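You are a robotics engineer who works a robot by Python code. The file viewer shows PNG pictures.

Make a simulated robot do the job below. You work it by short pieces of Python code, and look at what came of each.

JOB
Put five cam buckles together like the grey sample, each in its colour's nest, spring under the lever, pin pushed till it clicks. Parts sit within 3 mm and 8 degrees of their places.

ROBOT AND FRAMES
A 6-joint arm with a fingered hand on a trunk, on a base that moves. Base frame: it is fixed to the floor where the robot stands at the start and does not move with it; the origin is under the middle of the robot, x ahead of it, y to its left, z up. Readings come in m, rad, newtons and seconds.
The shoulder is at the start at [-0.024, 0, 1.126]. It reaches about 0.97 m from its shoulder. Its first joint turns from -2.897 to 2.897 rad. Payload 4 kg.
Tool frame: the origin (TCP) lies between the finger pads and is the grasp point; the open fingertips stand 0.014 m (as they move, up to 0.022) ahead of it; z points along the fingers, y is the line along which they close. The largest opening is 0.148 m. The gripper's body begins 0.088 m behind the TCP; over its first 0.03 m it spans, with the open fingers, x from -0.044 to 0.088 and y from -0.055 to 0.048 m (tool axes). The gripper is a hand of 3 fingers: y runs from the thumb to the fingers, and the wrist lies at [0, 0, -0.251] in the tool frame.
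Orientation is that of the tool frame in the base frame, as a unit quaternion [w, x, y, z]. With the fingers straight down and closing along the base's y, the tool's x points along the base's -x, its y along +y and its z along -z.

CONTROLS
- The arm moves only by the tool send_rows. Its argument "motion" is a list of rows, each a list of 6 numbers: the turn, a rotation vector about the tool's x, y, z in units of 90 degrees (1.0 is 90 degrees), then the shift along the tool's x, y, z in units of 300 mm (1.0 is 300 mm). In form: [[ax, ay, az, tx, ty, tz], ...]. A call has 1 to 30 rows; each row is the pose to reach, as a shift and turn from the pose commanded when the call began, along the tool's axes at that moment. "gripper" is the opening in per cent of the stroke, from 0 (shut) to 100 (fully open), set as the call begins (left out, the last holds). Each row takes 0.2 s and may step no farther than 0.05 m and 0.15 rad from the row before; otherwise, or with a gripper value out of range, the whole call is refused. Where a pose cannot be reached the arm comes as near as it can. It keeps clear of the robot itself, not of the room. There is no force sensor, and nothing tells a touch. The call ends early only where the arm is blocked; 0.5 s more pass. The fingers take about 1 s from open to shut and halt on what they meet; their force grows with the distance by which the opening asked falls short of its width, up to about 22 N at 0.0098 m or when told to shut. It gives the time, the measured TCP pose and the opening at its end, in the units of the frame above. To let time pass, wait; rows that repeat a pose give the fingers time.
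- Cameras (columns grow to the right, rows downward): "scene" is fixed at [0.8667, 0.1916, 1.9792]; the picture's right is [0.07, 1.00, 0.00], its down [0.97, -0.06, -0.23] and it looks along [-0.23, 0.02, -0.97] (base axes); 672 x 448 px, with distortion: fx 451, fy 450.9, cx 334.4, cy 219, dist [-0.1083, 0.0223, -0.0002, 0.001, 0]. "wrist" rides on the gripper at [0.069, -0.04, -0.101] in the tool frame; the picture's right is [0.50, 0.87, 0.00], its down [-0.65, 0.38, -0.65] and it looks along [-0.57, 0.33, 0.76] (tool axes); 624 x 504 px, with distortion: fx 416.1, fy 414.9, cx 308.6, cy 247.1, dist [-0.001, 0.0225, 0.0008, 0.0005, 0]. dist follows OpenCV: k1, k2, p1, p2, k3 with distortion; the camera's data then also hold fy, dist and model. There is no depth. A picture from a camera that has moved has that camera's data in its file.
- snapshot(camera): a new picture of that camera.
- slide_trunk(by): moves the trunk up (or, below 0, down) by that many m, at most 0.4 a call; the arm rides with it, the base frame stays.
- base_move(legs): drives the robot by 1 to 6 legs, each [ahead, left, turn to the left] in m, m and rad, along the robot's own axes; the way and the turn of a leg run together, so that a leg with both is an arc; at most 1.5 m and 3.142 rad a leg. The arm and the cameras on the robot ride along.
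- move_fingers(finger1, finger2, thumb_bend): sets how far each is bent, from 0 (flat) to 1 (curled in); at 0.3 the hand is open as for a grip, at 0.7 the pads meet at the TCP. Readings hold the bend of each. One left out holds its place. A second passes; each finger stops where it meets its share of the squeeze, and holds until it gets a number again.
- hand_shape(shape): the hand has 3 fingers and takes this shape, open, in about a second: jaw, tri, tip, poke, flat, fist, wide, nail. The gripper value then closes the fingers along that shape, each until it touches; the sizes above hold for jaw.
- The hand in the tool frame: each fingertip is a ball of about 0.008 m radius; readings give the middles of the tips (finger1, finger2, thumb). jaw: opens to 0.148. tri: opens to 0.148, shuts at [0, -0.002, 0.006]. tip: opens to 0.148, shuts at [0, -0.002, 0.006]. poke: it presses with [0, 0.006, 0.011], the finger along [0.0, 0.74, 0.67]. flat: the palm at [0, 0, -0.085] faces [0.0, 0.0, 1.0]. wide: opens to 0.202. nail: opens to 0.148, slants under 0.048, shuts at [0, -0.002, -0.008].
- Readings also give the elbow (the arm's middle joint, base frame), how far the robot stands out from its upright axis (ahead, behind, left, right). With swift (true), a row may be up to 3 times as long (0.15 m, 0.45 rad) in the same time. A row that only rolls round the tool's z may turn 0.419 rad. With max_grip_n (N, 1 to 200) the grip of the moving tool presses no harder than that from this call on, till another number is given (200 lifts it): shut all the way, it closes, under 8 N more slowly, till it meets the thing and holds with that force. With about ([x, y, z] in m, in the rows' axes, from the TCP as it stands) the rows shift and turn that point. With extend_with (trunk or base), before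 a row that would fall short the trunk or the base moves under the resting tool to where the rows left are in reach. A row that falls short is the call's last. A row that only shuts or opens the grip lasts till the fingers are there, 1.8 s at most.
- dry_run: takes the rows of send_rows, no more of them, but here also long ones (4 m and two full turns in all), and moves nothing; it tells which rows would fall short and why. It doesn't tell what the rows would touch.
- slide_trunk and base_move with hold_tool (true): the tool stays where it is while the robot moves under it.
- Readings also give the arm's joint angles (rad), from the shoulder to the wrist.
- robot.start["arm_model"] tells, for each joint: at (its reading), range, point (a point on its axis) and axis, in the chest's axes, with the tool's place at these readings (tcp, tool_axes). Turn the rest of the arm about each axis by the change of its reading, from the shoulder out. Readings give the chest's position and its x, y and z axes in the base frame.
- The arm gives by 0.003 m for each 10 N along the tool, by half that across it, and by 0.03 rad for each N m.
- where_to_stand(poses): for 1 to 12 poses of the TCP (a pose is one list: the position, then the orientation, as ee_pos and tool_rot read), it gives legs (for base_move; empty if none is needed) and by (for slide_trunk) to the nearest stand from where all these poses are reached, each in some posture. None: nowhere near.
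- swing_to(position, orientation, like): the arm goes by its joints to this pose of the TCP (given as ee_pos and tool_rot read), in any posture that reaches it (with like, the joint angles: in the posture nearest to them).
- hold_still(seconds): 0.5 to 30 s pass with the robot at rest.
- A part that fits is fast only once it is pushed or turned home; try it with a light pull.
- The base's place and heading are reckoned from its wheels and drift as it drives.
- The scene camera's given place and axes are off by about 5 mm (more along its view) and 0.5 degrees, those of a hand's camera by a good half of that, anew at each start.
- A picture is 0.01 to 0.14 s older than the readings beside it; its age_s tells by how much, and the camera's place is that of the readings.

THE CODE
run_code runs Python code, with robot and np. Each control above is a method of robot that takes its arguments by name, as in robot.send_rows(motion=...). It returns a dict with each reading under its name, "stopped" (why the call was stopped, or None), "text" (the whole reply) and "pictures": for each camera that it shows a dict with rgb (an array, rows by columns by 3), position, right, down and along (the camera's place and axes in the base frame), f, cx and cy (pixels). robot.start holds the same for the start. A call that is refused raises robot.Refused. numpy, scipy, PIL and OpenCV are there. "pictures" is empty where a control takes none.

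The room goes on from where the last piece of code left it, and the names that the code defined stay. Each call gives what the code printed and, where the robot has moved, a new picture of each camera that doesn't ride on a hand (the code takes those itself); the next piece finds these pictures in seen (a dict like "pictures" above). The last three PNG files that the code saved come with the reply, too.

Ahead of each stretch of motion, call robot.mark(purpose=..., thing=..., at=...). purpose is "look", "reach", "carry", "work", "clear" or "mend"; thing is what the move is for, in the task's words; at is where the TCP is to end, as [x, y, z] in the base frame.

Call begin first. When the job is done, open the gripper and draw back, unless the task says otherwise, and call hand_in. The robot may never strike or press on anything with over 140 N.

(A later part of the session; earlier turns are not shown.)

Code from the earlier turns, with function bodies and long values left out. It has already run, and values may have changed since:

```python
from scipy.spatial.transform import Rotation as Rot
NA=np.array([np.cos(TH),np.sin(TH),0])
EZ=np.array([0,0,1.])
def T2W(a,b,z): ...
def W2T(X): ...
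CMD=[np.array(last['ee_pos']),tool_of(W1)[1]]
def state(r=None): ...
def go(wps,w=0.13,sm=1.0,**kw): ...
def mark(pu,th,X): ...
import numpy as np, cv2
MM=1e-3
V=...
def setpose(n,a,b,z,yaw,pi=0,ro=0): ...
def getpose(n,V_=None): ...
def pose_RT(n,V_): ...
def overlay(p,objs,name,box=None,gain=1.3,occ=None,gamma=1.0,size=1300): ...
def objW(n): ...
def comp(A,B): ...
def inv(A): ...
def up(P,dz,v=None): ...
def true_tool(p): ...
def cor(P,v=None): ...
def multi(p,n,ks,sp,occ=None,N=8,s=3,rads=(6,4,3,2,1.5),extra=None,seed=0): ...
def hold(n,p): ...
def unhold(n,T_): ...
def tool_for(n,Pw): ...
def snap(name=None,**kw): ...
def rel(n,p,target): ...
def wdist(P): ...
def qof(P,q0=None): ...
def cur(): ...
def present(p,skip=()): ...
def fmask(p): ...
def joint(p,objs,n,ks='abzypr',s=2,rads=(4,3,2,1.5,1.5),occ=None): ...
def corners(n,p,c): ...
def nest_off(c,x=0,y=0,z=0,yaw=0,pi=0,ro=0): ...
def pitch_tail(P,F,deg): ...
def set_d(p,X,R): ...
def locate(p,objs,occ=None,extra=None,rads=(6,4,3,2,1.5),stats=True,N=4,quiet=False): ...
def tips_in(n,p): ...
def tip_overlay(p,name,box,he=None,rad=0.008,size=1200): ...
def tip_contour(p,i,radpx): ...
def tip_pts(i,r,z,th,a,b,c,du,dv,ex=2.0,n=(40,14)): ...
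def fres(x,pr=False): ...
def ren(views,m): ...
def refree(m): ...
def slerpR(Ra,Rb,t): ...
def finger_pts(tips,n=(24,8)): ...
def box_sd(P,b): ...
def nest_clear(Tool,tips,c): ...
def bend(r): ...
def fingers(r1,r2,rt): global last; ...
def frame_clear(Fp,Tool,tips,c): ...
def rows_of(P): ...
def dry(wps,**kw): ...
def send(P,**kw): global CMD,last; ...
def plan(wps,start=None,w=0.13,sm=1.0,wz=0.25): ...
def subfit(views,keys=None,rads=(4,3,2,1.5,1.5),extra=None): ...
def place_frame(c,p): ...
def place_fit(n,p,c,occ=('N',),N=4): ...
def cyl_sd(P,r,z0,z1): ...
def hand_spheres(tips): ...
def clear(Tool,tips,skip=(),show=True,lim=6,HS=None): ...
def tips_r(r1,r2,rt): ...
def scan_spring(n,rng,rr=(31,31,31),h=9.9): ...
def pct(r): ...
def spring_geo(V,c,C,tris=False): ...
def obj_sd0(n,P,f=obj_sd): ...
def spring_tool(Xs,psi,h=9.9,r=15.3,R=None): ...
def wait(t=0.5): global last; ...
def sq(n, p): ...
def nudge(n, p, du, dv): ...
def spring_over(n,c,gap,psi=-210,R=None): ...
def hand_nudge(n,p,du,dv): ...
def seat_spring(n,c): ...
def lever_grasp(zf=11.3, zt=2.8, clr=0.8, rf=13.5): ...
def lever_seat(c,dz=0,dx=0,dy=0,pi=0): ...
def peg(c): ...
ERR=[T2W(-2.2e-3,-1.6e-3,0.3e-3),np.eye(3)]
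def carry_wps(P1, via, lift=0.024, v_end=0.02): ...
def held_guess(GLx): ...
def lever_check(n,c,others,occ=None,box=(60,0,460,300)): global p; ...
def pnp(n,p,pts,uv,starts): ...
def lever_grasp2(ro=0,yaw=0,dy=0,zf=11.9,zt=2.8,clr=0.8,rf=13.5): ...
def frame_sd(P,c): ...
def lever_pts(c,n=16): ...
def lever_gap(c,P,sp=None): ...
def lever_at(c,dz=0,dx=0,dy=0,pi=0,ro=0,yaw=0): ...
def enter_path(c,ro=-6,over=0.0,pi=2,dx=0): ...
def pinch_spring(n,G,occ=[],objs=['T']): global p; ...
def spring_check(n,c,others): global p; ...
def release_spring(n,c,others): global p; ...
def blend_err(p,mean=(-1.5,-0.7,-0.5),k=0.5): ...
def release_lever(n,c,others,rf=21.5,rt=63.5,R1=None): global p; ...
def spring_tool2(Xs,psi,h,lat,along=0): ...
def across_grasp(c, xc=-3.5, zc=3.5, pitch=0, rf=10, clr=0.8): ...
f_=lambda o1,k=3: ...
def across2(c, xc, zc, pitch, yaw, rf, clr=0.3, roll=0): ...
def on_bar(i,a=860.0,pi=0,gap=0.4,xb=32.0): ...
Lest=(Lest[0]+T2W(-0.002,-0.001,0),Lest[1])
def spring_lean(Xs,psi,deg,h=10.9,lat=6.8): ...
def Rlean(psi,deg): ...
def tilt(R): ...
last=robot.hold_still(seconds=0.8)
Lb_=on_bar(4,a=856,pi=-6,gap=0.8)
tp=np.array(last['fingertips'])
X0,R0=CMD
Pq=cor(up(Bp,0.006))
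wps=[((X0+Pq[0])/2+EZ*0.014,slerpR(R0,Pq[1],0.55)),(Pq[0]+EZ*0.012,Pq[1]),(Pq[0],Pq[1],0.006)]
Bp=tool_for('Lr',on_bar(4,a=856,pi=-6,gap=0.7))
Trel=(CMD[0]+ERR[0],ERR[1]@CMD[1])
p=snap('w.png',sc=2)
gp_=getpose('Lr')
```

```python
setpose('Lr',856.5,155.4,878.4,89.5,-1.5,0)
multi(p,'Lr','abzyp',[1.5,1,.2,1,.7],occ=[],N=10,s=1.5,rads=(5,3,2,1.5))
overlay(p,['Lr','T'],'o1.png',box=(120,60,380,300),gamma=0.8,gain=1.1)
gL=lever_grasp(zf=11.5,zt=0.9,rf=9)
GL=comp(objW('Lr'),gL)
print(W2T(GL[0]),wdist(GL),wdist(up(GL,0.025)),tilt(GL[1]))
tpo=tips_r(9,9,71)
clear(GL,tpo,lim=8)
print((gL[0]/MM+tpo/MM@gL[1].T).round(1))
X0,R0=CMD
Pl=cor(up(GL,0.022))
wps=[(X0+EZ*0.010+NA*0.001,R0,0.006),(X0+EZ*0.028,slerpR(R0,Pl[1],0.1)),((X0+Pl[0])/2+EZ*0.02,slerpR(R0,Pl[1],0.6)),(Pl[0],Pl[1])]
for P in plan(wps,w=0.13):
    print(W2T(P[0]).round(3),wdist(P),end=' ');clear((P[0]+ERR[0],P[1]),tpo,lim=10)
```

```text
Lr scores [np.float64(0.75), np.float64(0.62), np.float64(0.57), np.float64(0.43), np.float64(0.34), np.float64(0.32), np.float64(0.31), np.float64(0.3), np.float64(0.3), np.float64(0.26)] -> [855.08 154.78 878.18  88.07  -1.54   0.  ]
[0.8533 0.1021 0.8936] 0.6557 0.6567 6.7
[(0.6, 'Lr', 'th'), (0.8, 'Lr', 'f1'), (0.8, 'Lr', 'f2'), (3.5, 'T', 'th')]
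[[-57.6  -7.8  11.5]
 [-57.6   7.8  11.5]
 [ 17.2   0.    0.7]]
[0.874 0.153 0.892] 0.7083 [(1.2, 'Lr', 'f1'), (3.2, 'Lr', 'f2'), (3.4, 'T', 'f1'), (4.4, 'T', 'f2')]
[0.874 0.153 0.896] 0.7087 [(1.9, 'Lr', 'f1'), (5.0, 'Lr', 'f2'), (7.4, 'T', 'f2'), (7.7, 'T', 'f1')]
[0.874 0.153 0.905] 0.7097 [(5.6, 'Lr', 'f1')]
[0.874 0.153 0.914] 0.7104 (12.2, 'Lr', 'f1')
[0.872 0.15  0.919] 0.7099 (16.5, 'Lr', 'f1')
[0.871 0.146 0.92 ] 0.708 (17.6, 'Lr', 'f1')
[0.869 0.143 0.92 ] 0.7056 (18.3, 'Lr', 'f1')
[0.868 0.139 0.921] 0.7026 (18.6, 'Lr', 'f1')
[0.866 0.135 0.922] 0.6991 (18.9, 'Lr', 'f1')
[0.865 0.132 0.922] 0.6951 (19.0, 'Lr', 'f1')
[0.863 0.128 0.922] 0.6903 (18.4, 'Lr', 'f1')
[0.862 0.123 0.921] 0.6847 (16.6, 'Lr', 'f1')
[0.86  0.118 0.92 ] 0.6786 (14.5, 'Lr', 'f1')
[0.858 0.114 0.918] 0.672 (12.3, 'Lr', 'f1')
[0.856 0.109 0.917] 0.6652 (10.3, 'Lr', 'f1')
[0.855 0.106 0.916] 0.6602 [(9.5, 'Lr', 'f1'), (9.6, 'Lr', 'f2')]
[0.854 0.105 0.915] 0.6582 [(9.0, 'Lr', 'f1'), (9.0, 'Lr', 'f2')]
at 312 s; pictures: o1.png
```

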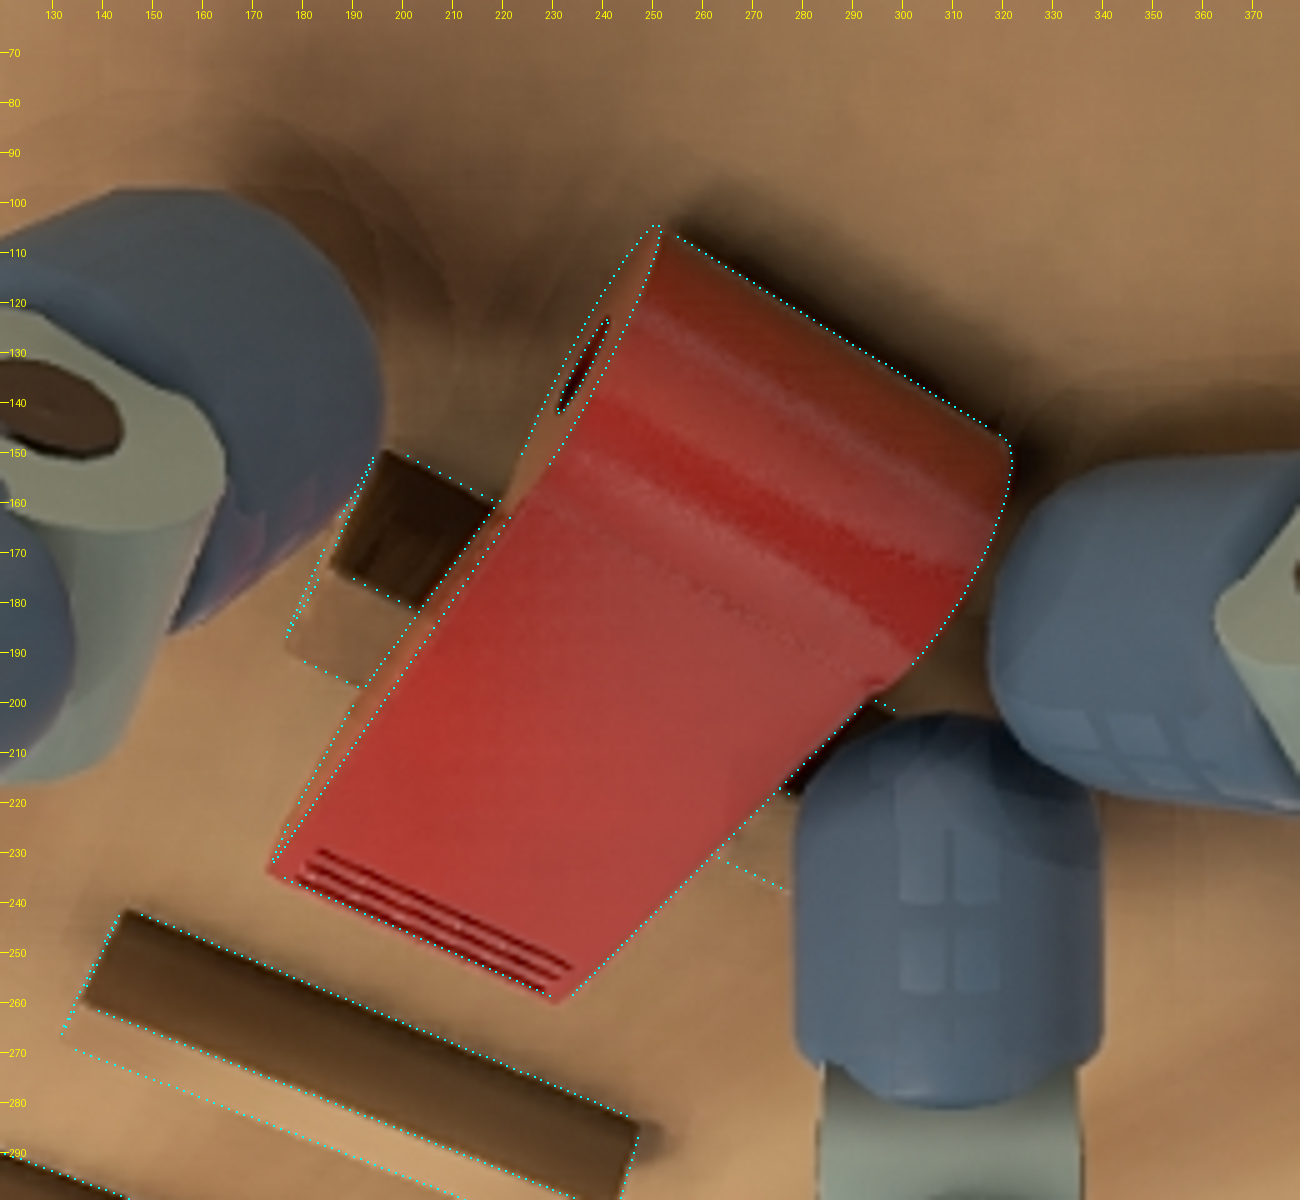

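```python
mark('reach','red lever',GL[0])
go([(X0+EZ*0.010+NA*0.001,R0,0.006)],sm=0,max_grip_n=30)
fingers(8.2,8.2,72)
go(wps[1:],w=0.13)
print((np.array(last['fingertips'])/MM).round(1).tolist())
p=snap('w.png',sc=2)
locate(p,['T','Pr','Pb'],['Lr'],stats=False)
multi(p,'Lr','abyp',[1,1,1,.5],occ=[],N=6,s=1.5,rads=(4,3,2,1.5))
overlay(p,['Lr','T'],'o1.png',box=(100,0,400,260),gamma=0.8,gain=1.1)
```

```text
t 313.4 T [0.8745 0.1518 0.8985] err mm [-0.3 -1.7 -2. ] rot err 0.0057 gap 0.0371 bend [0.68, 0.7, 0.5] q [-0.426, 1.131, 0.0, 0.646, -0.387, 1.4, 0.435] stop None
t 314.6 T [0.8745 0.1519 0.8986] err mm [-0.2 -1.6 -1.9] rot err 0.0057 gap 0.0653 bend [0.69, 0.69, 0.37] q [-0.426, 1.131, 0.0, 0.644, -0.387, 1.4, 0.436] stop None
[[7.3, 4.9, 6.1], [-7.8, 4.8, 6.0], [-0.8, -75.1, 6.4]]
t 318.0 T [0.854  0.1033 0.9144] err mm [-0.2 -1.5 -1. ] rot err 0.0076 gap 0.0657 bend [0.69, 0.69, 0.36] q [-0.286, 0.871, 0.0, 1.082, -0.171, 1.098, 1.927] stop None
[[7.3, 4.9, 6.1], [-8.8, 4.8, 6.0], [0.3, -75.7, 6.0]]
pic 117 6 tool [0.8526 0.1018 0.9154]
loc scores [0.74, 0.74, 0.74, 0.74]
true-cmd mm [-0.61 -2.48 -0.1 ] rot(table axes) mrad [ 1.  -5.1 -2. ] | true-cam [ 0.98  0.53 -0.09] | true-read [-0.41 -0.97  0.94]
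Lr scores [np.float64(0.65), np.float64(0.65), np.float64(0.63), np.float64(0.6), np.float64(0.37), np.float64(0.26)] -> [855.27 154.51 878.18  87.33  -0.82   0.  ]
at 318 s; pictures: scene, w.png, o1.png
```

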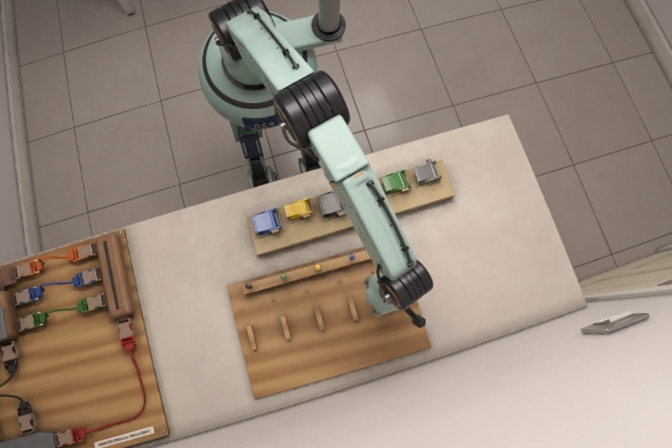

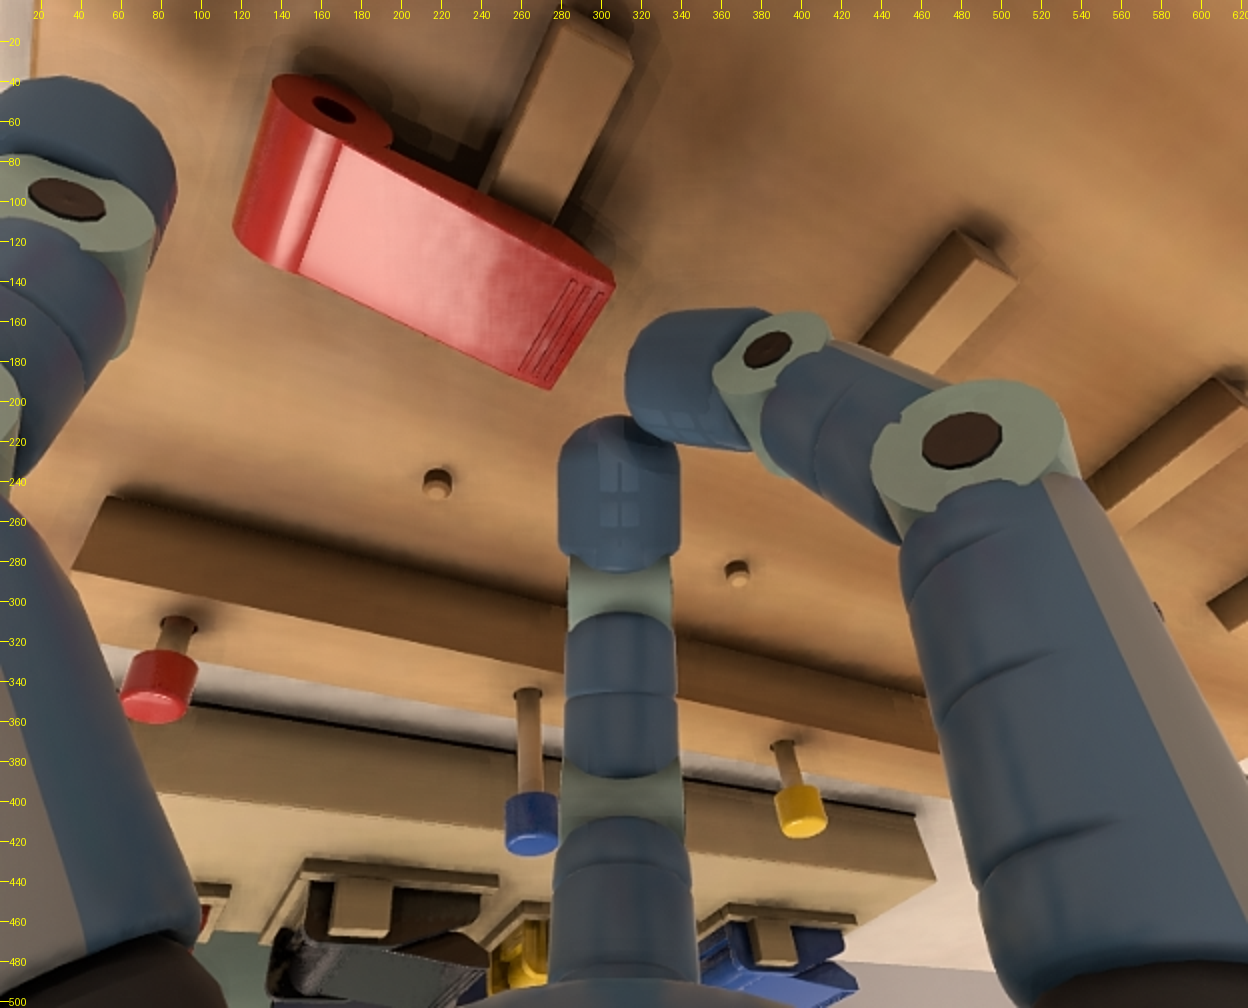

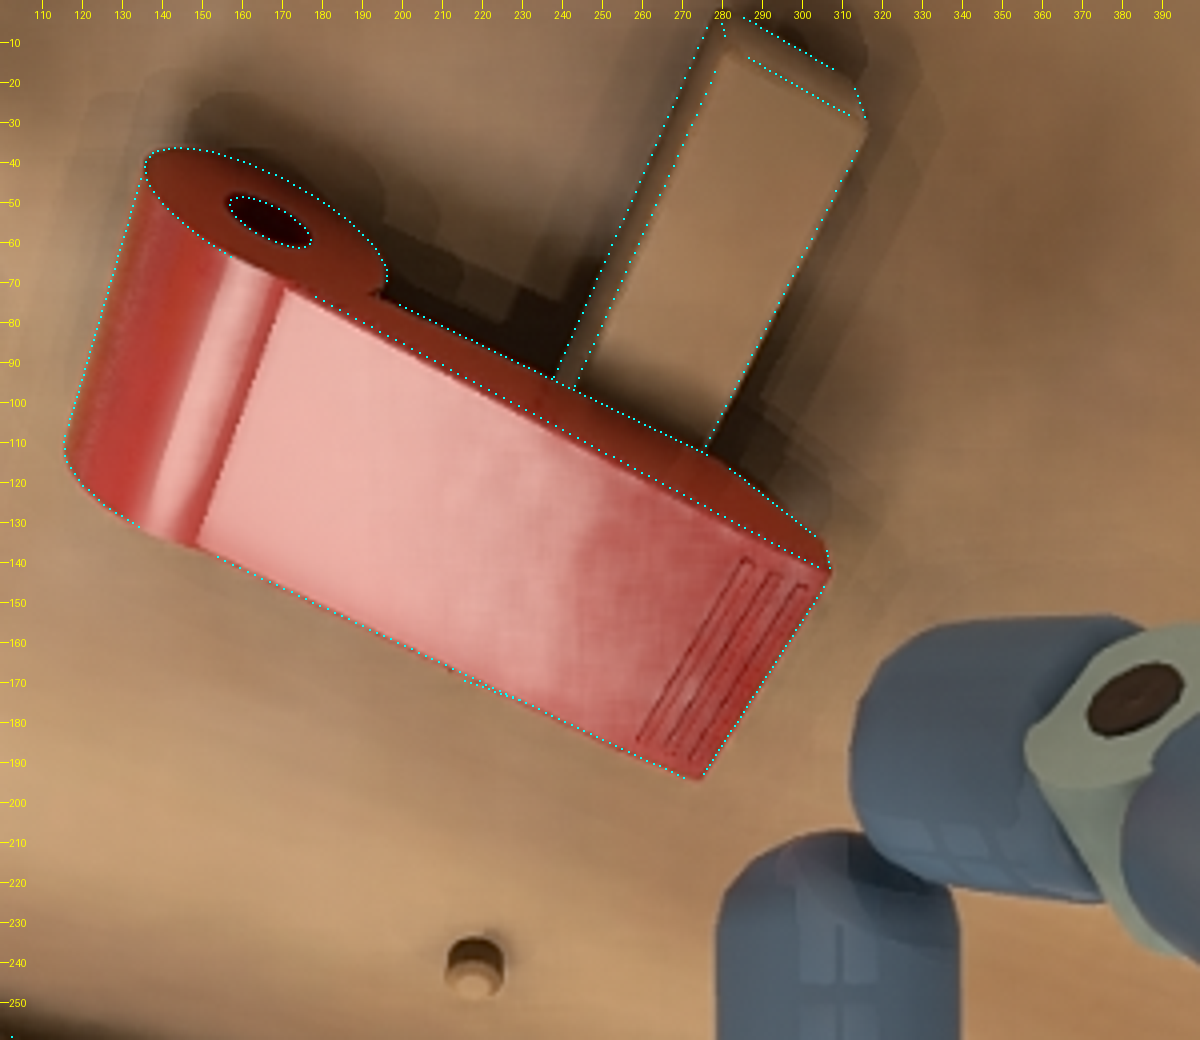

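```python
blend_err(p,(-1.0,-2.4,0.2),0.5)
GL=comp(objW('Lr'),gL)
xo=objW('Lr')[1][:,0]
go([cor((GL[0]+EZ*0.008-xo*0.0012,GL[1]),0.008),cor(GL,0.004)],sm=0,max_grip_n=8)
p=snap('w.png',sc=2)
locate(p,['T','Pr','Pb'],['Lr'],stats=False)
multi(p,'Lr','abyp',[.5,.5,.5,.5],occ=[],N=4,s=1.0,rads=(4,3,2,1.5))
print(tips_in('Lr',p))
overlay(p,['Lr','T'],'o1.png',box=(60,20,400,280),gamma=0.8,gain=1.1)
```

```text
t 319.2 T [0.8529 0.1037 0.8933] err mm [-0.7 -0.9 -0.9] rot err 0.0057 gap 0.0682 bend [0.69, 0.69, 0.36] q [-0.29, 0.904, 0.0, 1.08, -0.182, 1.073, 1.948] stop None
pic 118 6 tool [0.8525 0.1032 0.8947]
loc scores [0.7, 0.7, 0.7, 0.7]
true-cmd mm [-0.66 -1.79 -0.33] rot(table axes) mrad [ 3.9 -3.7  4.3] | true-cam [ 0.51 -0.47 -0.85] | true-read [ 0.07 -0.91  0.55]
Lr scores [np.float64(0.6), np.float64(0.6), np.float64(0.59), np.float64(0.52)] -> [855.37 154.45 878.18  87.37  -0.35   0.  ]
[[-57.3  -7.3  10.6]
 [-57.3   8.8  10.7]
 [ 25.3  -0.2   1.1]]
at 319 s; pictures: scene, w.png, o1.png
```

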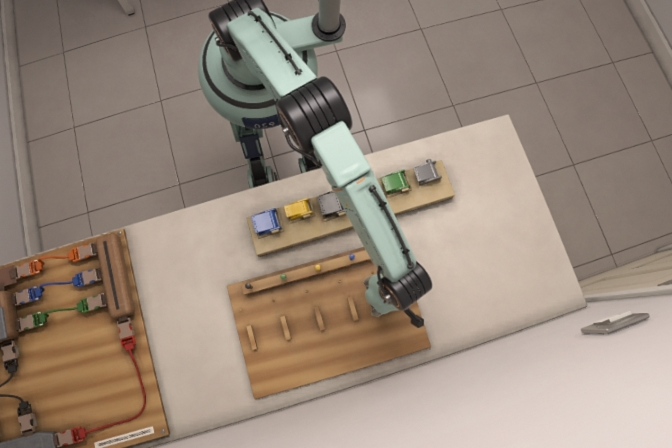

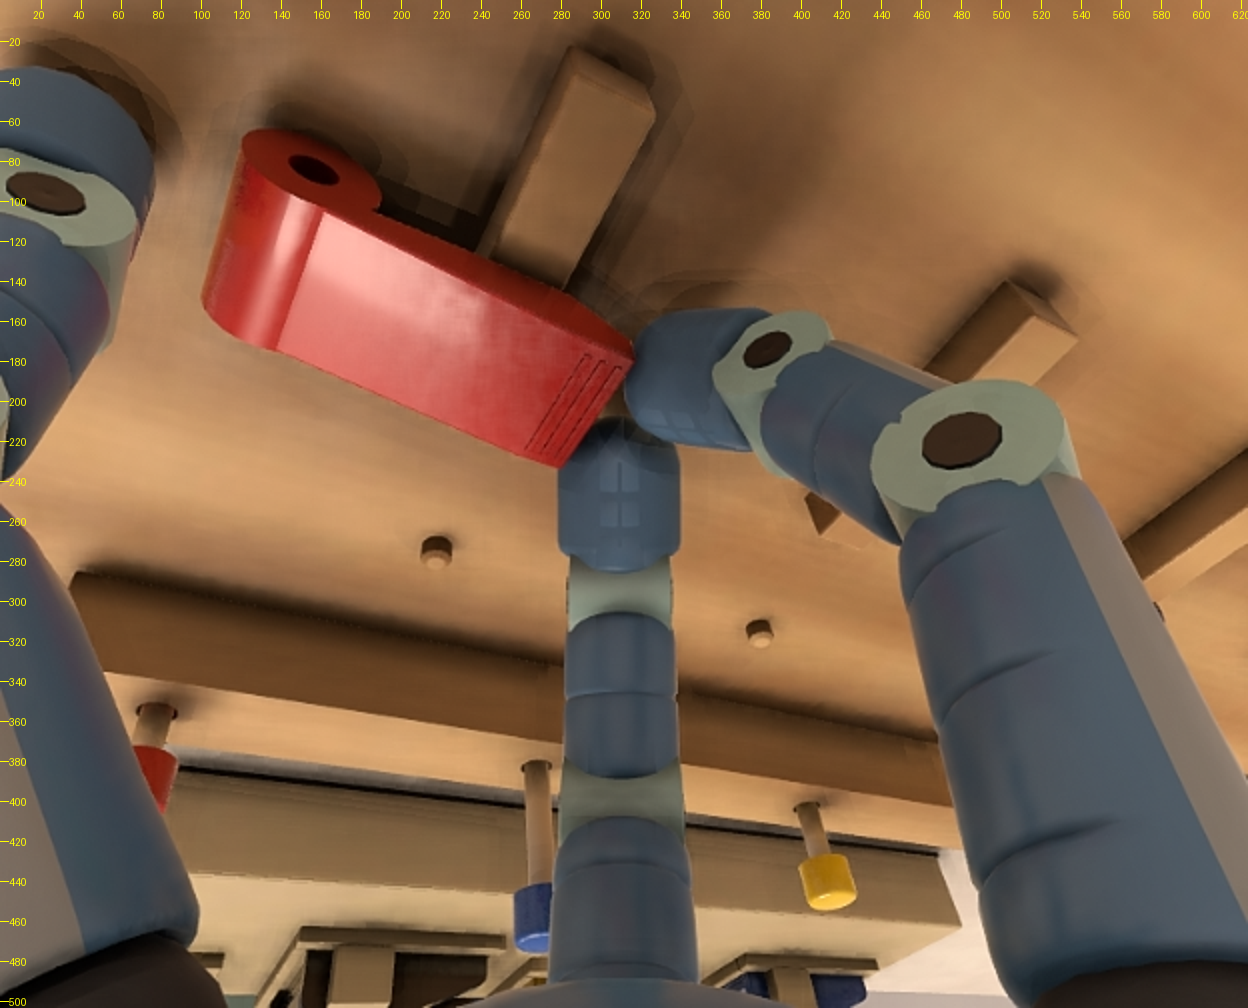

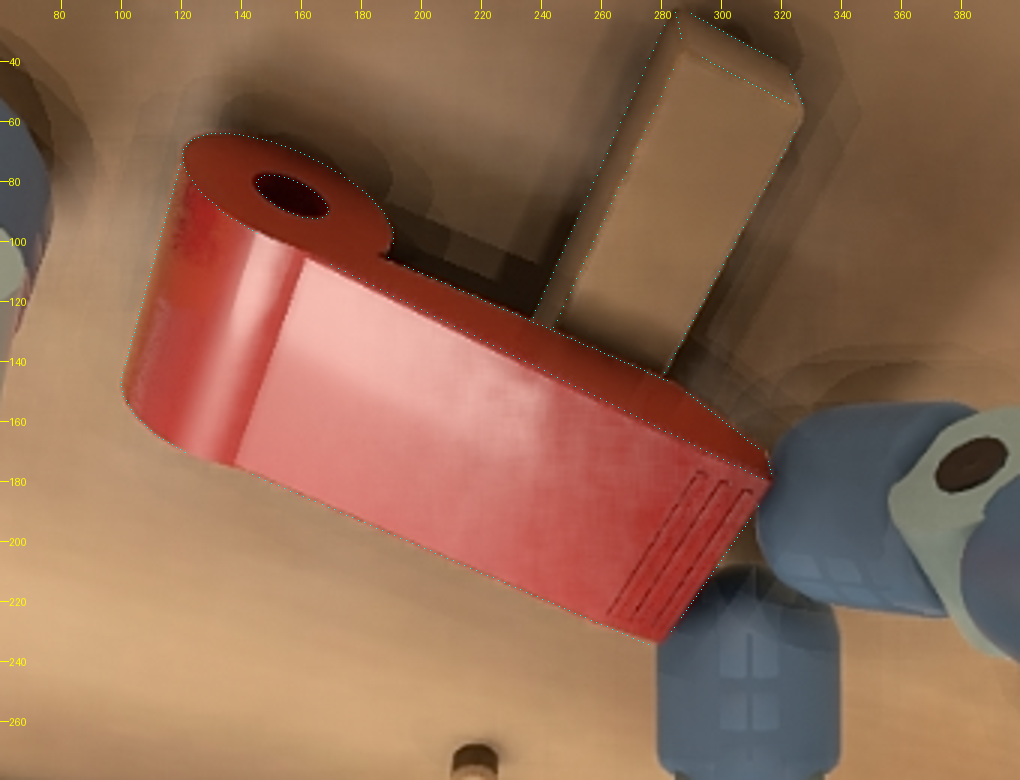

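```python
print(last['fingertips'])
Tt=true_tool(p);D=comp(inv(objW('Lr')),Tt)
for rt in (78,70,64):
    print(rt,(D[0]/MM+tips_r(9,9,rt)/MM@D[1].T).round(1).tolist())
print((gL[0]/MM+tips_r(9,9,64)/MM@gL[1].T).round(1).tolist())
```

```text
[[0.0073, 0.0049, 0.0061], [-0.0088, 0.0048, 0.006], [0.0006, -0.0783, 0.0046]]
78 [[-56.9, -7.8, 10.6], [-57.0, 7.8, 10.6], [24.9, 0.4, -0.3]]
70 [[-56.9, -7.8, 10.6], [-57.0, 7.8, 10.6], [16.9, 0.3, 0.8]]
64 [[-56.9, -7.8, 10.6], [-57.0, 7.8, 10.6], [11.0, 0.3, 1.6]]
[[-57.6, -7.8, 11.5], [-57.6, 7.8, 11.5], [10.2, 0.0, 1.7]]
at 319 s; pictures: none, as the robot has not moved
```

```python
fingers(None,None,56)
last=robot.hold_still(seconds=1.0);state();print((np.array(last['fingertips'])/MM).round(1).tolist())
p=snap('w.png',sc=2)
locate(p,['T','Pr','Pb'],['Lr'],stats=False)
V['Lr.b']-=5.5
multi(p,'Lr','abzypr',[.7,1,.3,1,.7,.7],occ=[],N=8,s=1.5,rads=(4,3,2,1.5))
print(tips_in('Lr',p))
overlay(p,['Lr','T'],'o1.png',box=(60,20,400,280),gamma=0.8,gain=1.1)
```

```text
t 320.4 T [0.853  0.1035 0.8935] err mm [-0.7 -1.  -0.7] rot err 0.0057 gap 0.0546 bend [0.68, 0.68, 0.42] q [-0.29, 0.904, 0.0, 1.082, -0.182, 1.073, 1.948] stop None
[[8.6, 7.8, 7.2], [-7.9, 7.9, 7.4], [0.0, -61.4, 5.4]]
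t 321.4 T [0.853  0.1035 0.8937] err mm [-0.7 -1.  -0.5] rot err 0.0057 gap 0.0543 bend [0.68, 0.68, 0.43] q [-0.29, 0.902, 0.0, 1.08, -0.182, 1.073, 1.946] stop None
[[8.6, 7.8, 7.2], [-7.9, 7.9, 7.4], [0.0, -61.4, 5.4]]
pic 119 6 tool [0.8524 0.1032 0.8951]
loc scores [0.7, 0.7, 0.7, 0.7]
true-cmd mm [-0.69 -1.94  0.07] rot(table axes) mrad [ 4.6 -3.9  4.1] | true-cam [ 0.5  -0.56 -0.82] | true-read [-0.03 -0.94  0.55]
Lr scores [np.float64(0.62), np.float64(0.62), np.float64(0.59), np.float64(0.53), np.float64(0.5), np.float64(0.46), np.float64(0.45), np.float64(0.43)] -> [855.19 148.59 879.17  87.99  -1.8   -0.48]
[[-54.4  -8.   10.6]
 [-54.5   8.5  10.5]
 [ 14.3   0.2   1.6]]
at 321 s; pictures: scene, w.png, o1.png
```

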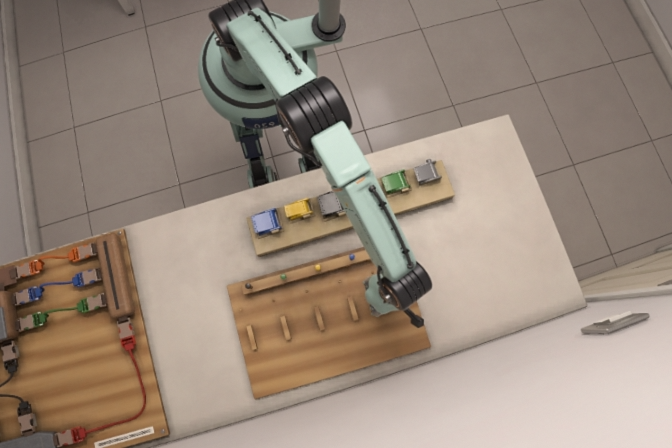

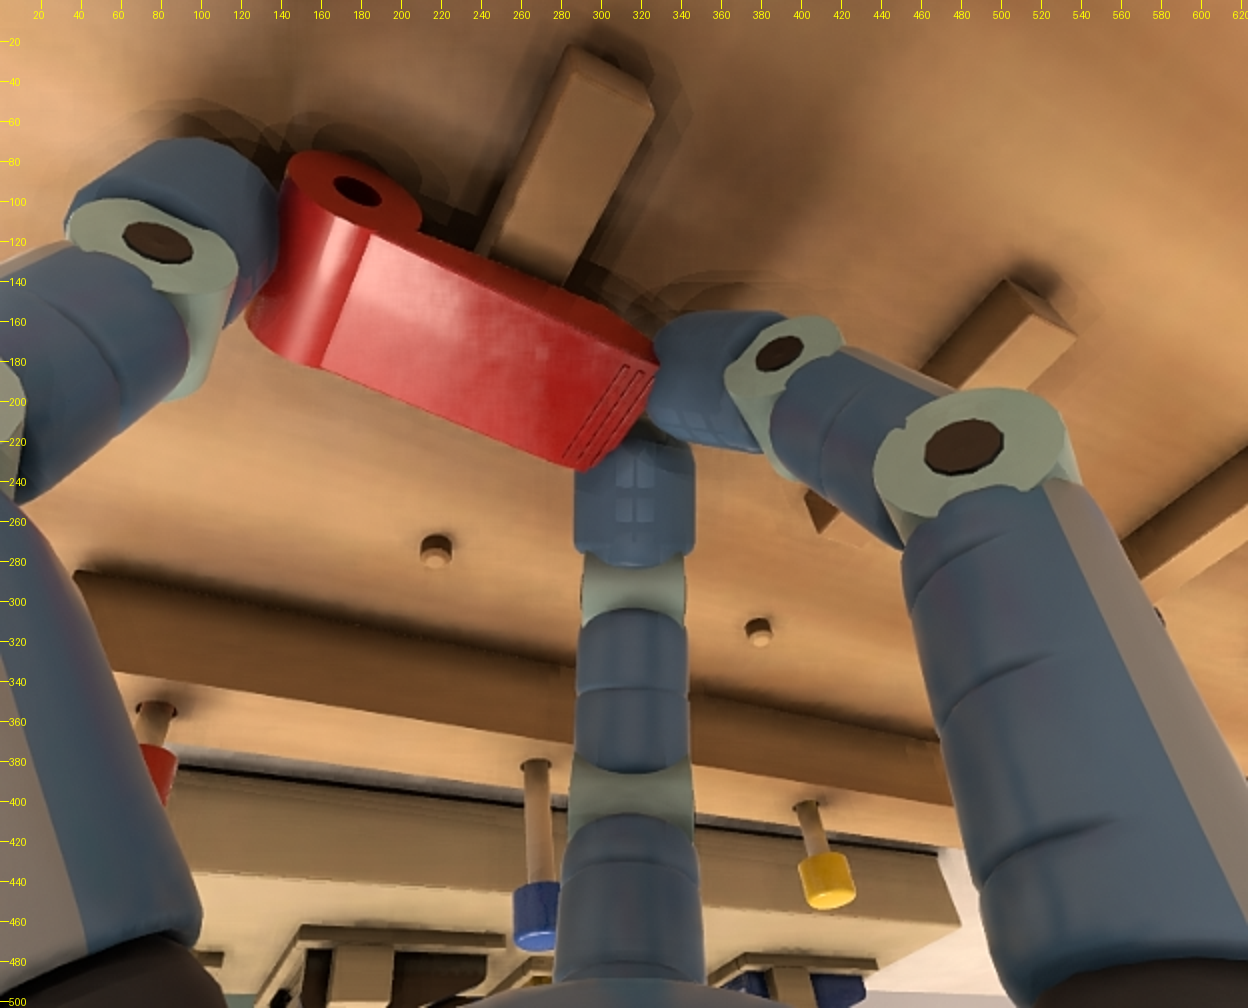

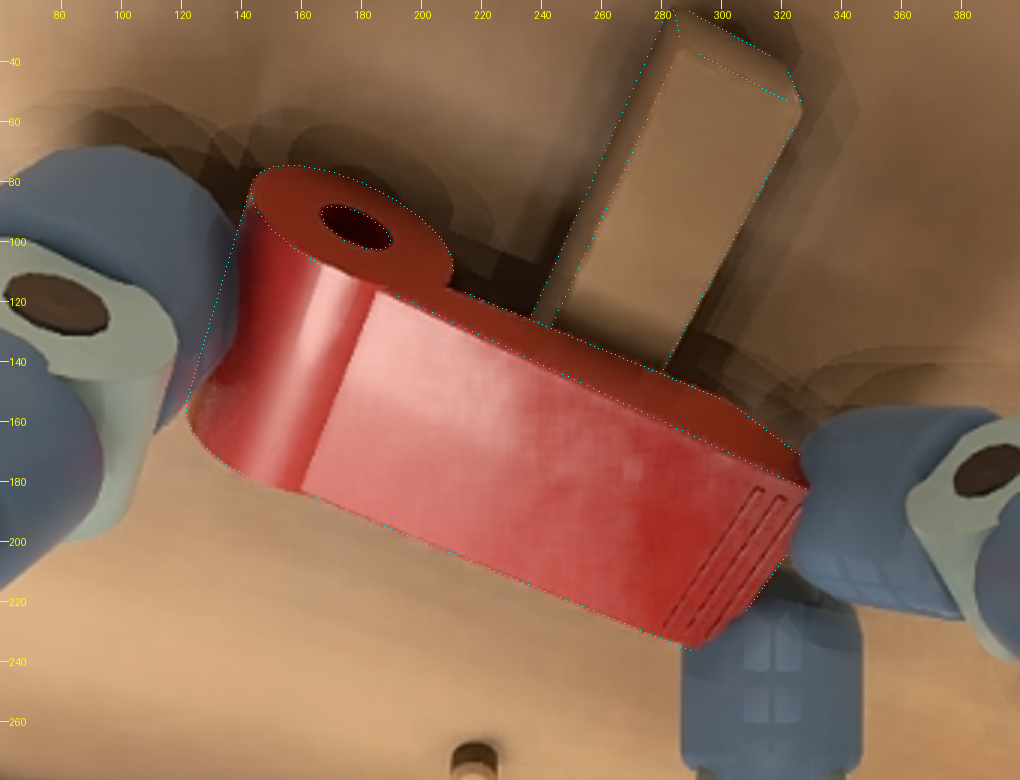

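```python
hold('Lr',p)
mark('carry','red lever',tool_for('Lr',lever_at('r',0.5,-0.2,0,1))[0])
go([up(CMD,0.006,0.004),up(CMD,0.022,0.008)],sm=0)
p=snap('w.png',sc=2)
locate(p,['T','Pr','Pb'],['Lr'],stats=False)
print(getpose('Lr'))
multi(p,'Lr','abzypr',[.3,.5,.3,.5,.5,.5],occ=[],N=6,s=1.0,rads=(4,3,2,1.5))
print(tips_in('Lr',p))
overlay(p,['Lr','T'],'o1.png',box=(60,20,400,280),gamma=0.8,gain=1.1)
tp=np.array(last['fingertips'])
for L_ in enter_path('r',-9,over=0.3)+[lever_at('r',0.5,-0.2,0,1)]:
    P=tool_for('Lr',L_);print(W2T(P[0]).round(4),end=' ');clear(P,tp,lim=5)
```

```text
t 322.5 T [0.8514 0.1033 0.915 ] err mm [-2.3 -1.2 -1.2] rot err 0.0057 gap 0.0543 bend [0.68, 0.68, 0.43] q [-0.29, 0.873, 0.0, 1.077, -0.178, 1.108, 1.941] stop None
pic 120 6 tool [0.8529 0.1027 0.9157]
loc scores [0.7, 0.7, 0.7, 0.7]
true-cmd mm [-0.67 -1.94 -0.27] rot(table axes) mrad [ 4.9 -4.3  4. ] | true-cam [ 0.02 -0.11  0.21] | true-read [ 1.59 -0.7   0.9 ]
[  0.3117 -47.5696   9.1803 -90.3726   9.0029 179.5392]
Lr scores [np.float64(0.68), np.float64(0.68), np.float64(0.68), np.float64(0.66), np.float64(0.64), np.float64(0.64)] -> [  0.35 -47.48   9.15 -90.52   9.42 177.76]
[[-54.3  -8.2  10.7]
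 [-54.3   8.3  11.1]
 [ 14.3   0.2   1.4]]
[0.5893 0.1204 0.9444] (8.9, 'Lg', 'th')
[0.5895 0.1204 0.942 ] (8.1, 'Fr', 'th')
[0.5878 0.1204 0.9411] (6.6, 'Fr', 'th')
[0.589  0.1204 0.9388] (5.3, 'Fr', 'th')
[0.5911 0.1205 0.936 ] [(4.6, 'Fr', 'th')]
[0.5926 0.1205 0.9324] [(2.8, 'Fr', 'th')]
[0.5926 0.12   0.9226] [(1.0, 'Fr', 'th'), (3.4, 'N', 'th'), (4.2, 'Lg', 'thk'), (4.6, 'Lg', 'th')]
at 323 s; pictures: scene, w.png, o1.png
```

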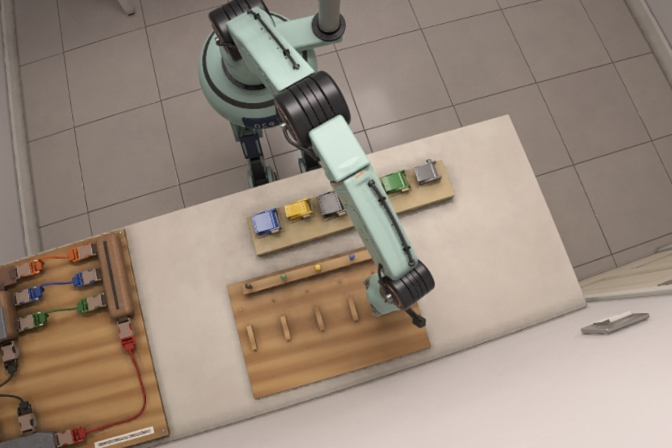

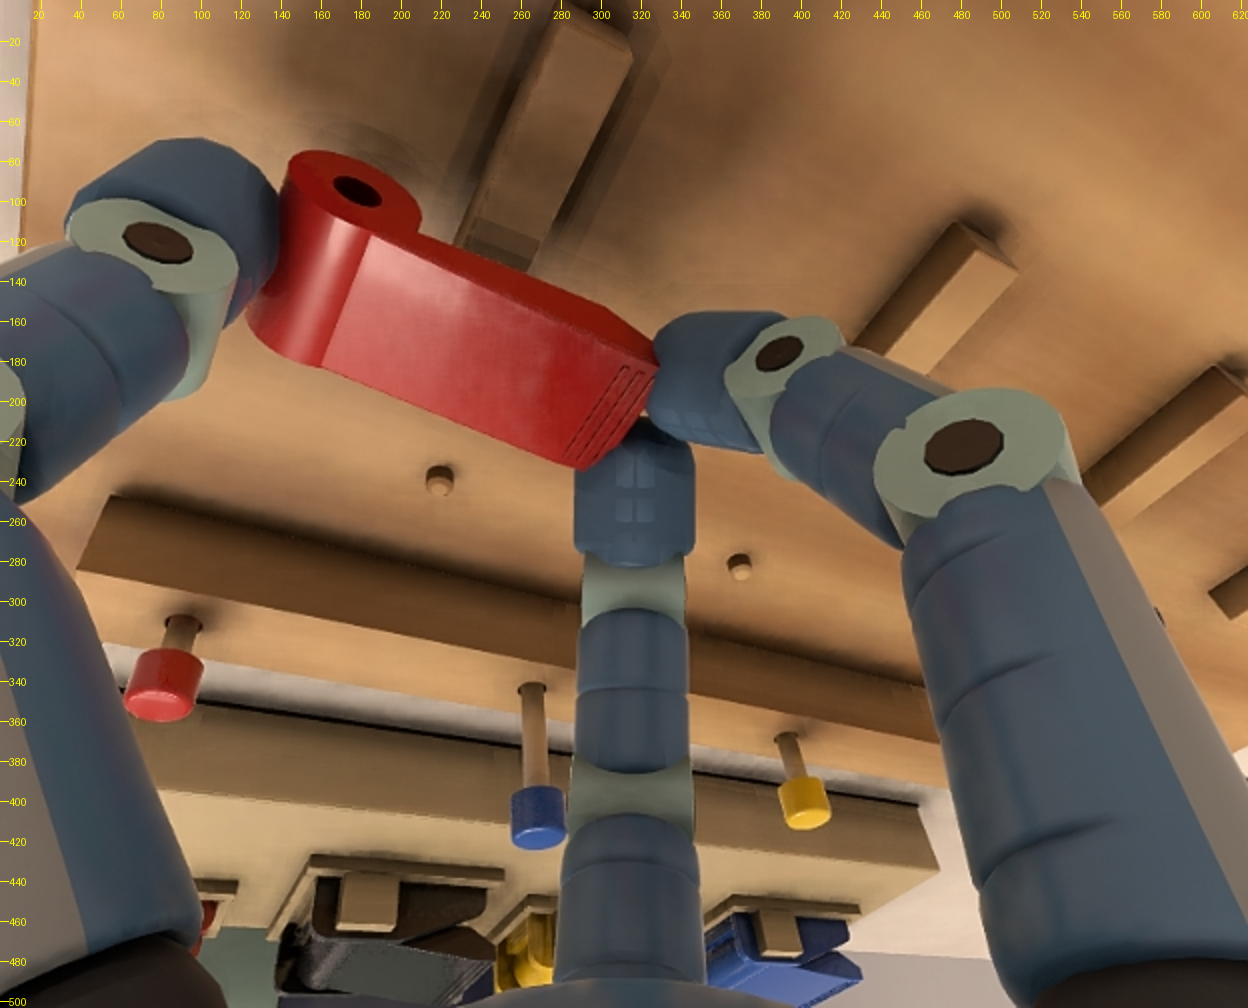

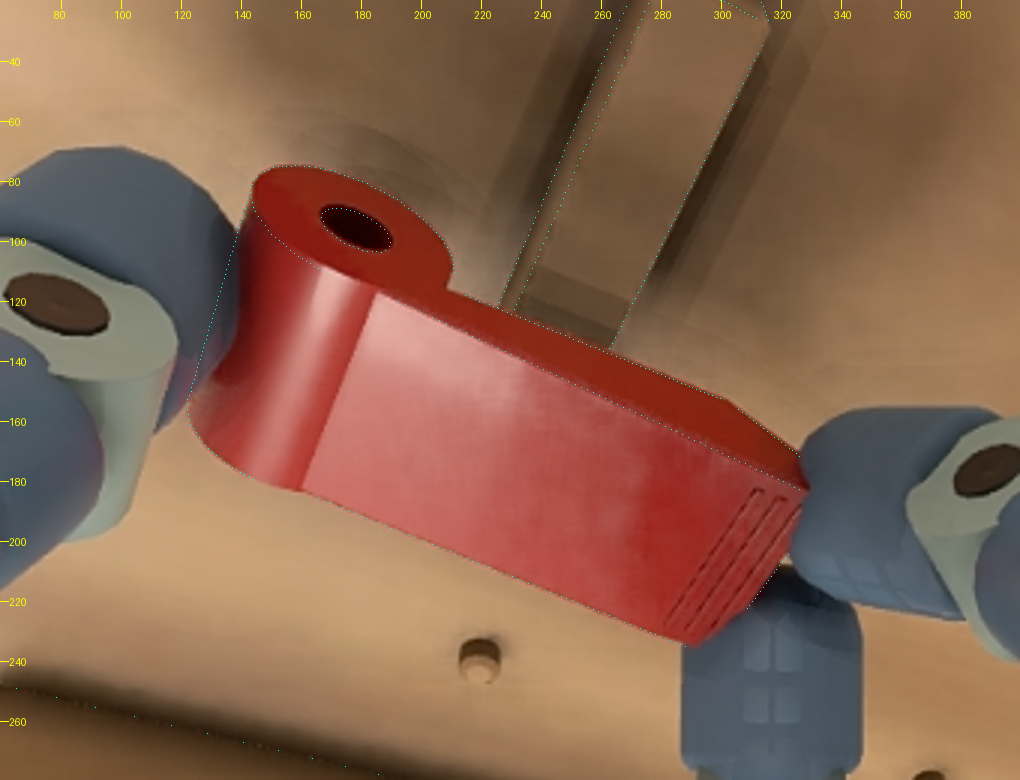

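```python
V['Lr.r']=179.0
ERR[0]=T2W(-1.5e-3,-0.7e-3,-0.3e-3);ERR[1]=np.eye(3)
E=enter_path('r',-9,over=0.3)
P1=cor(tool_for('Lr',E[0]))
X0,R0=CMD
wps=[(T2W(0.83,0.106,0.945),R0,0.025),(T2W(0.76,0.113,0.968),slerpR(R0,P1[1],0.4)),(T2W(0.63,0.12,0.968),P1[1]),(P1[0]+EZ*0.010,P1[1],0.025),(P1[0],P1[1],0.008)]
for P in plan(wps)[::2]:
    Lp=comp(P,pose_RT('Lr',V));zl=((lever_pts('r')*MM@Lp[1].T+Lp[0])[:,2].min())/MM
    print(W2T(P[0]).round(3),round(zl,1),end=' ');clear(P,tp,lim=10)
go(wps)
lever_check('Lr','r',['Fg','Lg','Fk','Lk'])
```

```text
[0.85  0.105 0.921] 896.8 (31.6, 'T', 'th')
[0.813 0.108 0.949] 924.1 (35.7, 'Pb', 'f2')
[0.742 0.114 0.967] 940.2 (30.7, 'Pb', 'f1')
[0.665 0.118 0.968] 939.8 (44.1, 'Fk', 'f2')
[0.607 0.121 0.96 ] 930.9 (16.0, 'Lg', 'th')
[0.59  0.121 0.947] 917.9 [(9.2, 'Lg', 'th')]
t 325.3 T [0.5897 0.1196 0.9422] err mm [-0.7 -1.5 -2.5] rot err 0.0045 gap 0.0542 bend [0.68, 0.68, 0.43] q [-0.574, 0.267, 0.0, 2.211, -0.576, 0.606, 2.59] stop None
pic 121 6 tool [0.5895 0.1198 0.9433]
loc scores [0.63, 0.62, 0.62, 0.62]
true-cmd mm [-1.38 -1.29 -0.6 ] rot(table axes) mrad [ 3.1 -5.7 -0.8] | true-cam [-0.46  0.02  0.74] | true-read [-0.64  0.21  1.85]
Lr scores [np.float64(0.74), np.float64(0.74), np.float64(0.74), np.float64(0.74)] -> [  0.47 -47.53   9.19 -90.35   9.36 178.17]
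Lr vs place: xyz mm [-0.5   0.31 21.55] yaw,pitch,roll [ -0.24   1.86 -10.19]
at 325 s; pictures: scene, w.png, o1.png
```

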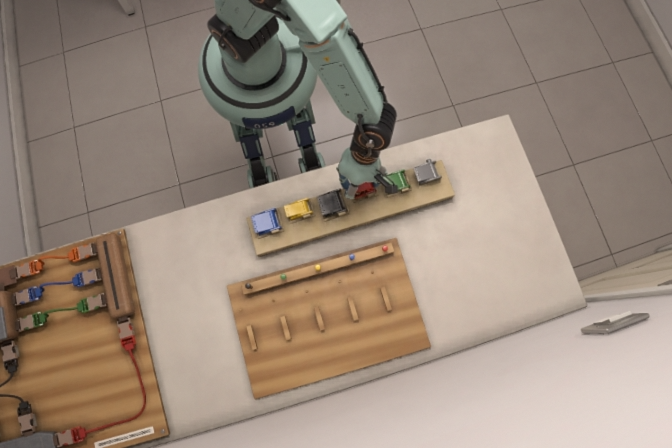

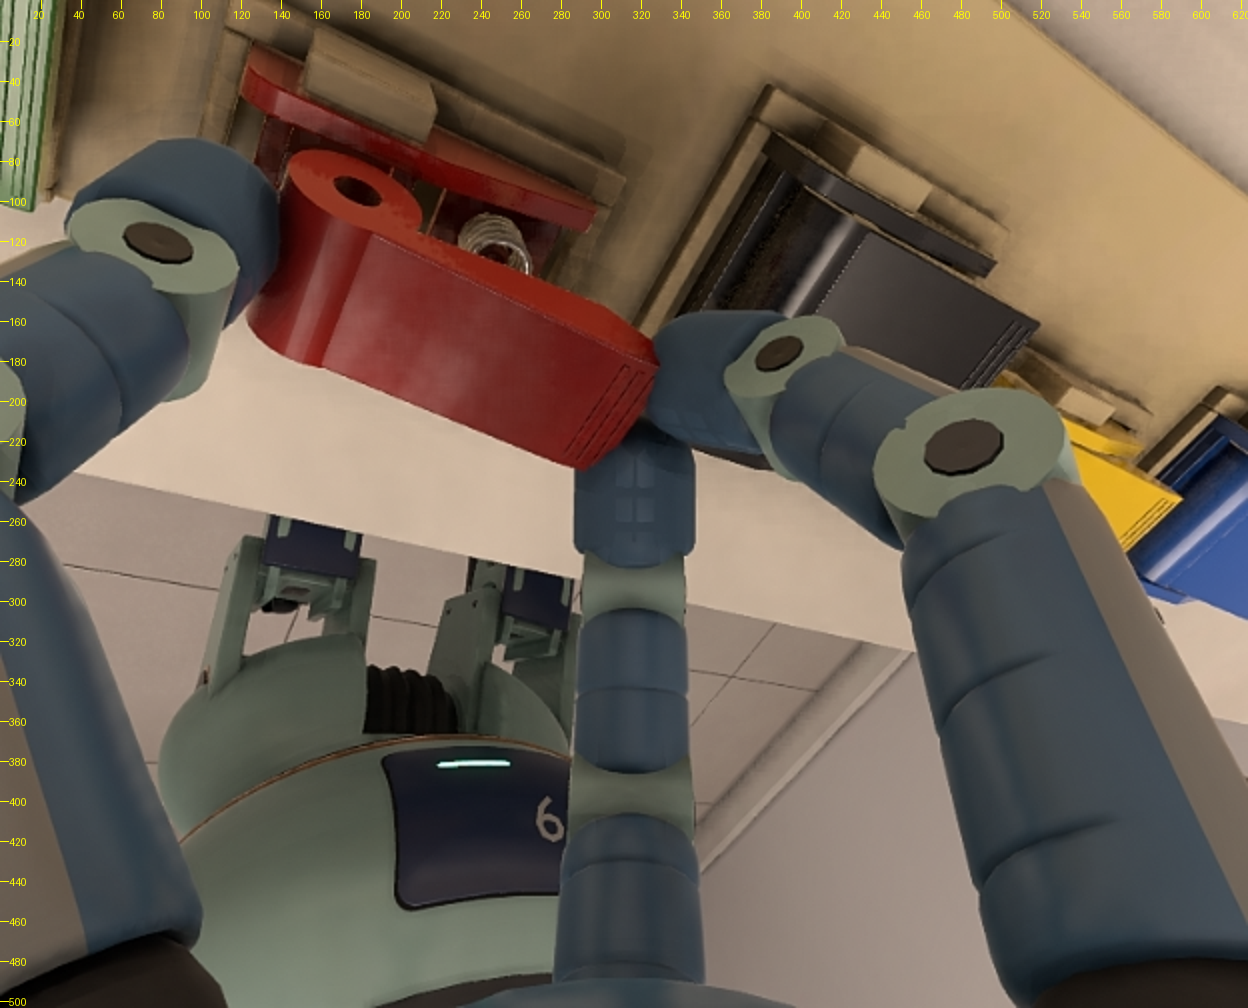

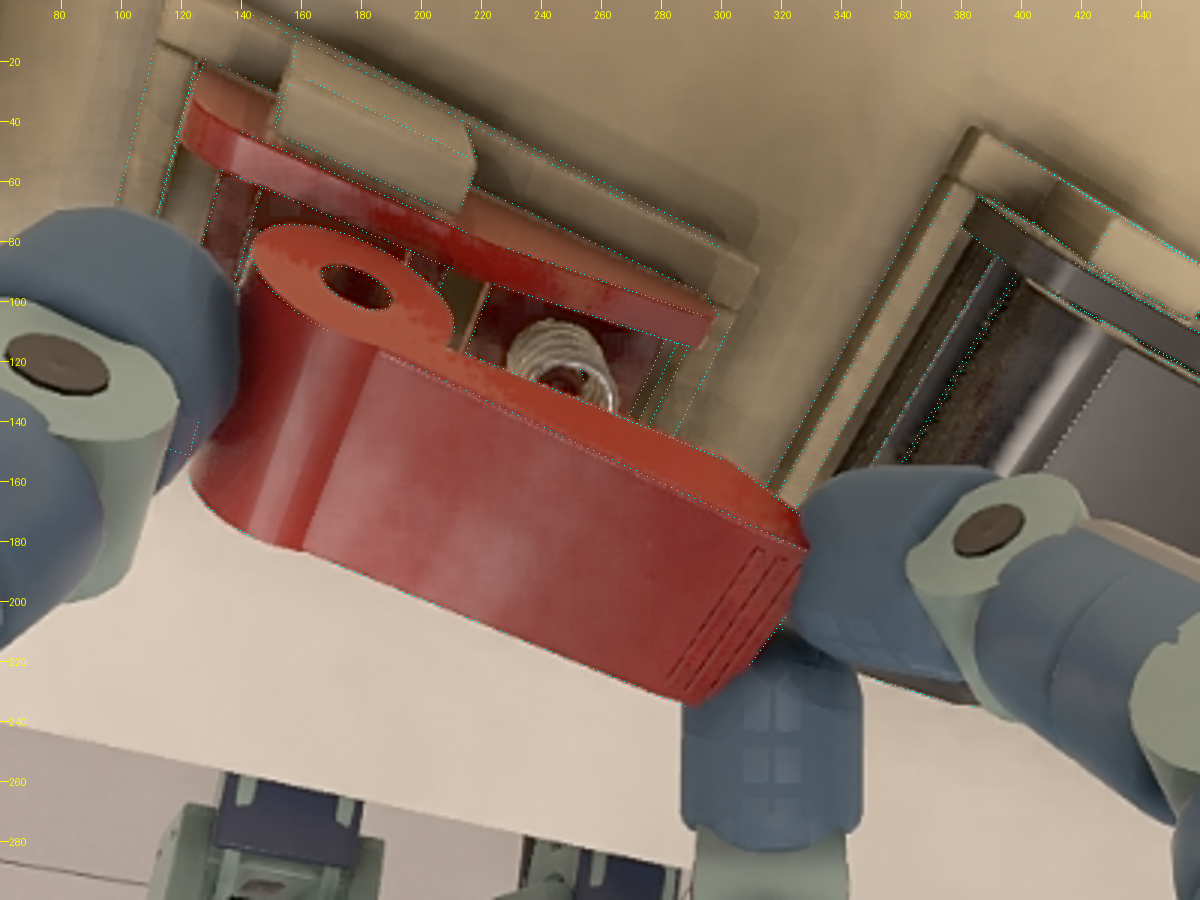

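```python
blend_err(p,(-1.5,-0.7,-0.4),0.5)
E=enter_path('r',-9,over=0.3)
go([cor(tool_for('Lr',L_),0.002) for L_ in E[1:]],w=0.04,sm=0)
lever_check('Lr','r',['Fg','Lg','Fk','Lk'])
print(tips_in('Lr',p))
```

```text
t 327.1 T [0.5923 0.1202 0.9303] err mm [-1.7 -1.2 -2.6] rot err 0.0028 gap 0.0542 bend [0.68, 0.68, 0.43] q [-0.52, 0.36, 0.0, 2.077, -0.344, 0.74, 2.309] stop None
pic 122 6 tool [0.5925 0.1197 0.932 ]
loc scores [0.6, 0.57, 0.56, 0.53]
true-cmd mm [-1.66 -0.76 -0.96] rot(table axes) mrad [ 1.8 -0.8  0.7] | true-cam [-0.19  0.99 -0.05] | true-read [-0.    0.42  1.65]
Lr scores [np.float64(0.67), np.float64(0.67), np.float64(0.65), np.float64(0.64)] -> [  0.36 -47.59   9.35 -90.69   9.09 177.7 ]
Lr vs place: xyz mm [0.27 0.42 8.89] yaw,pitch,roll [ 0.41  2.24 -0.28]
[[-54.4  -8.   10.6]
 [-54.4   8.5  11. ]
 [ 14.3   0.1   1.7]]
at 327 s; pictures: scene, w.png, o1.png
```

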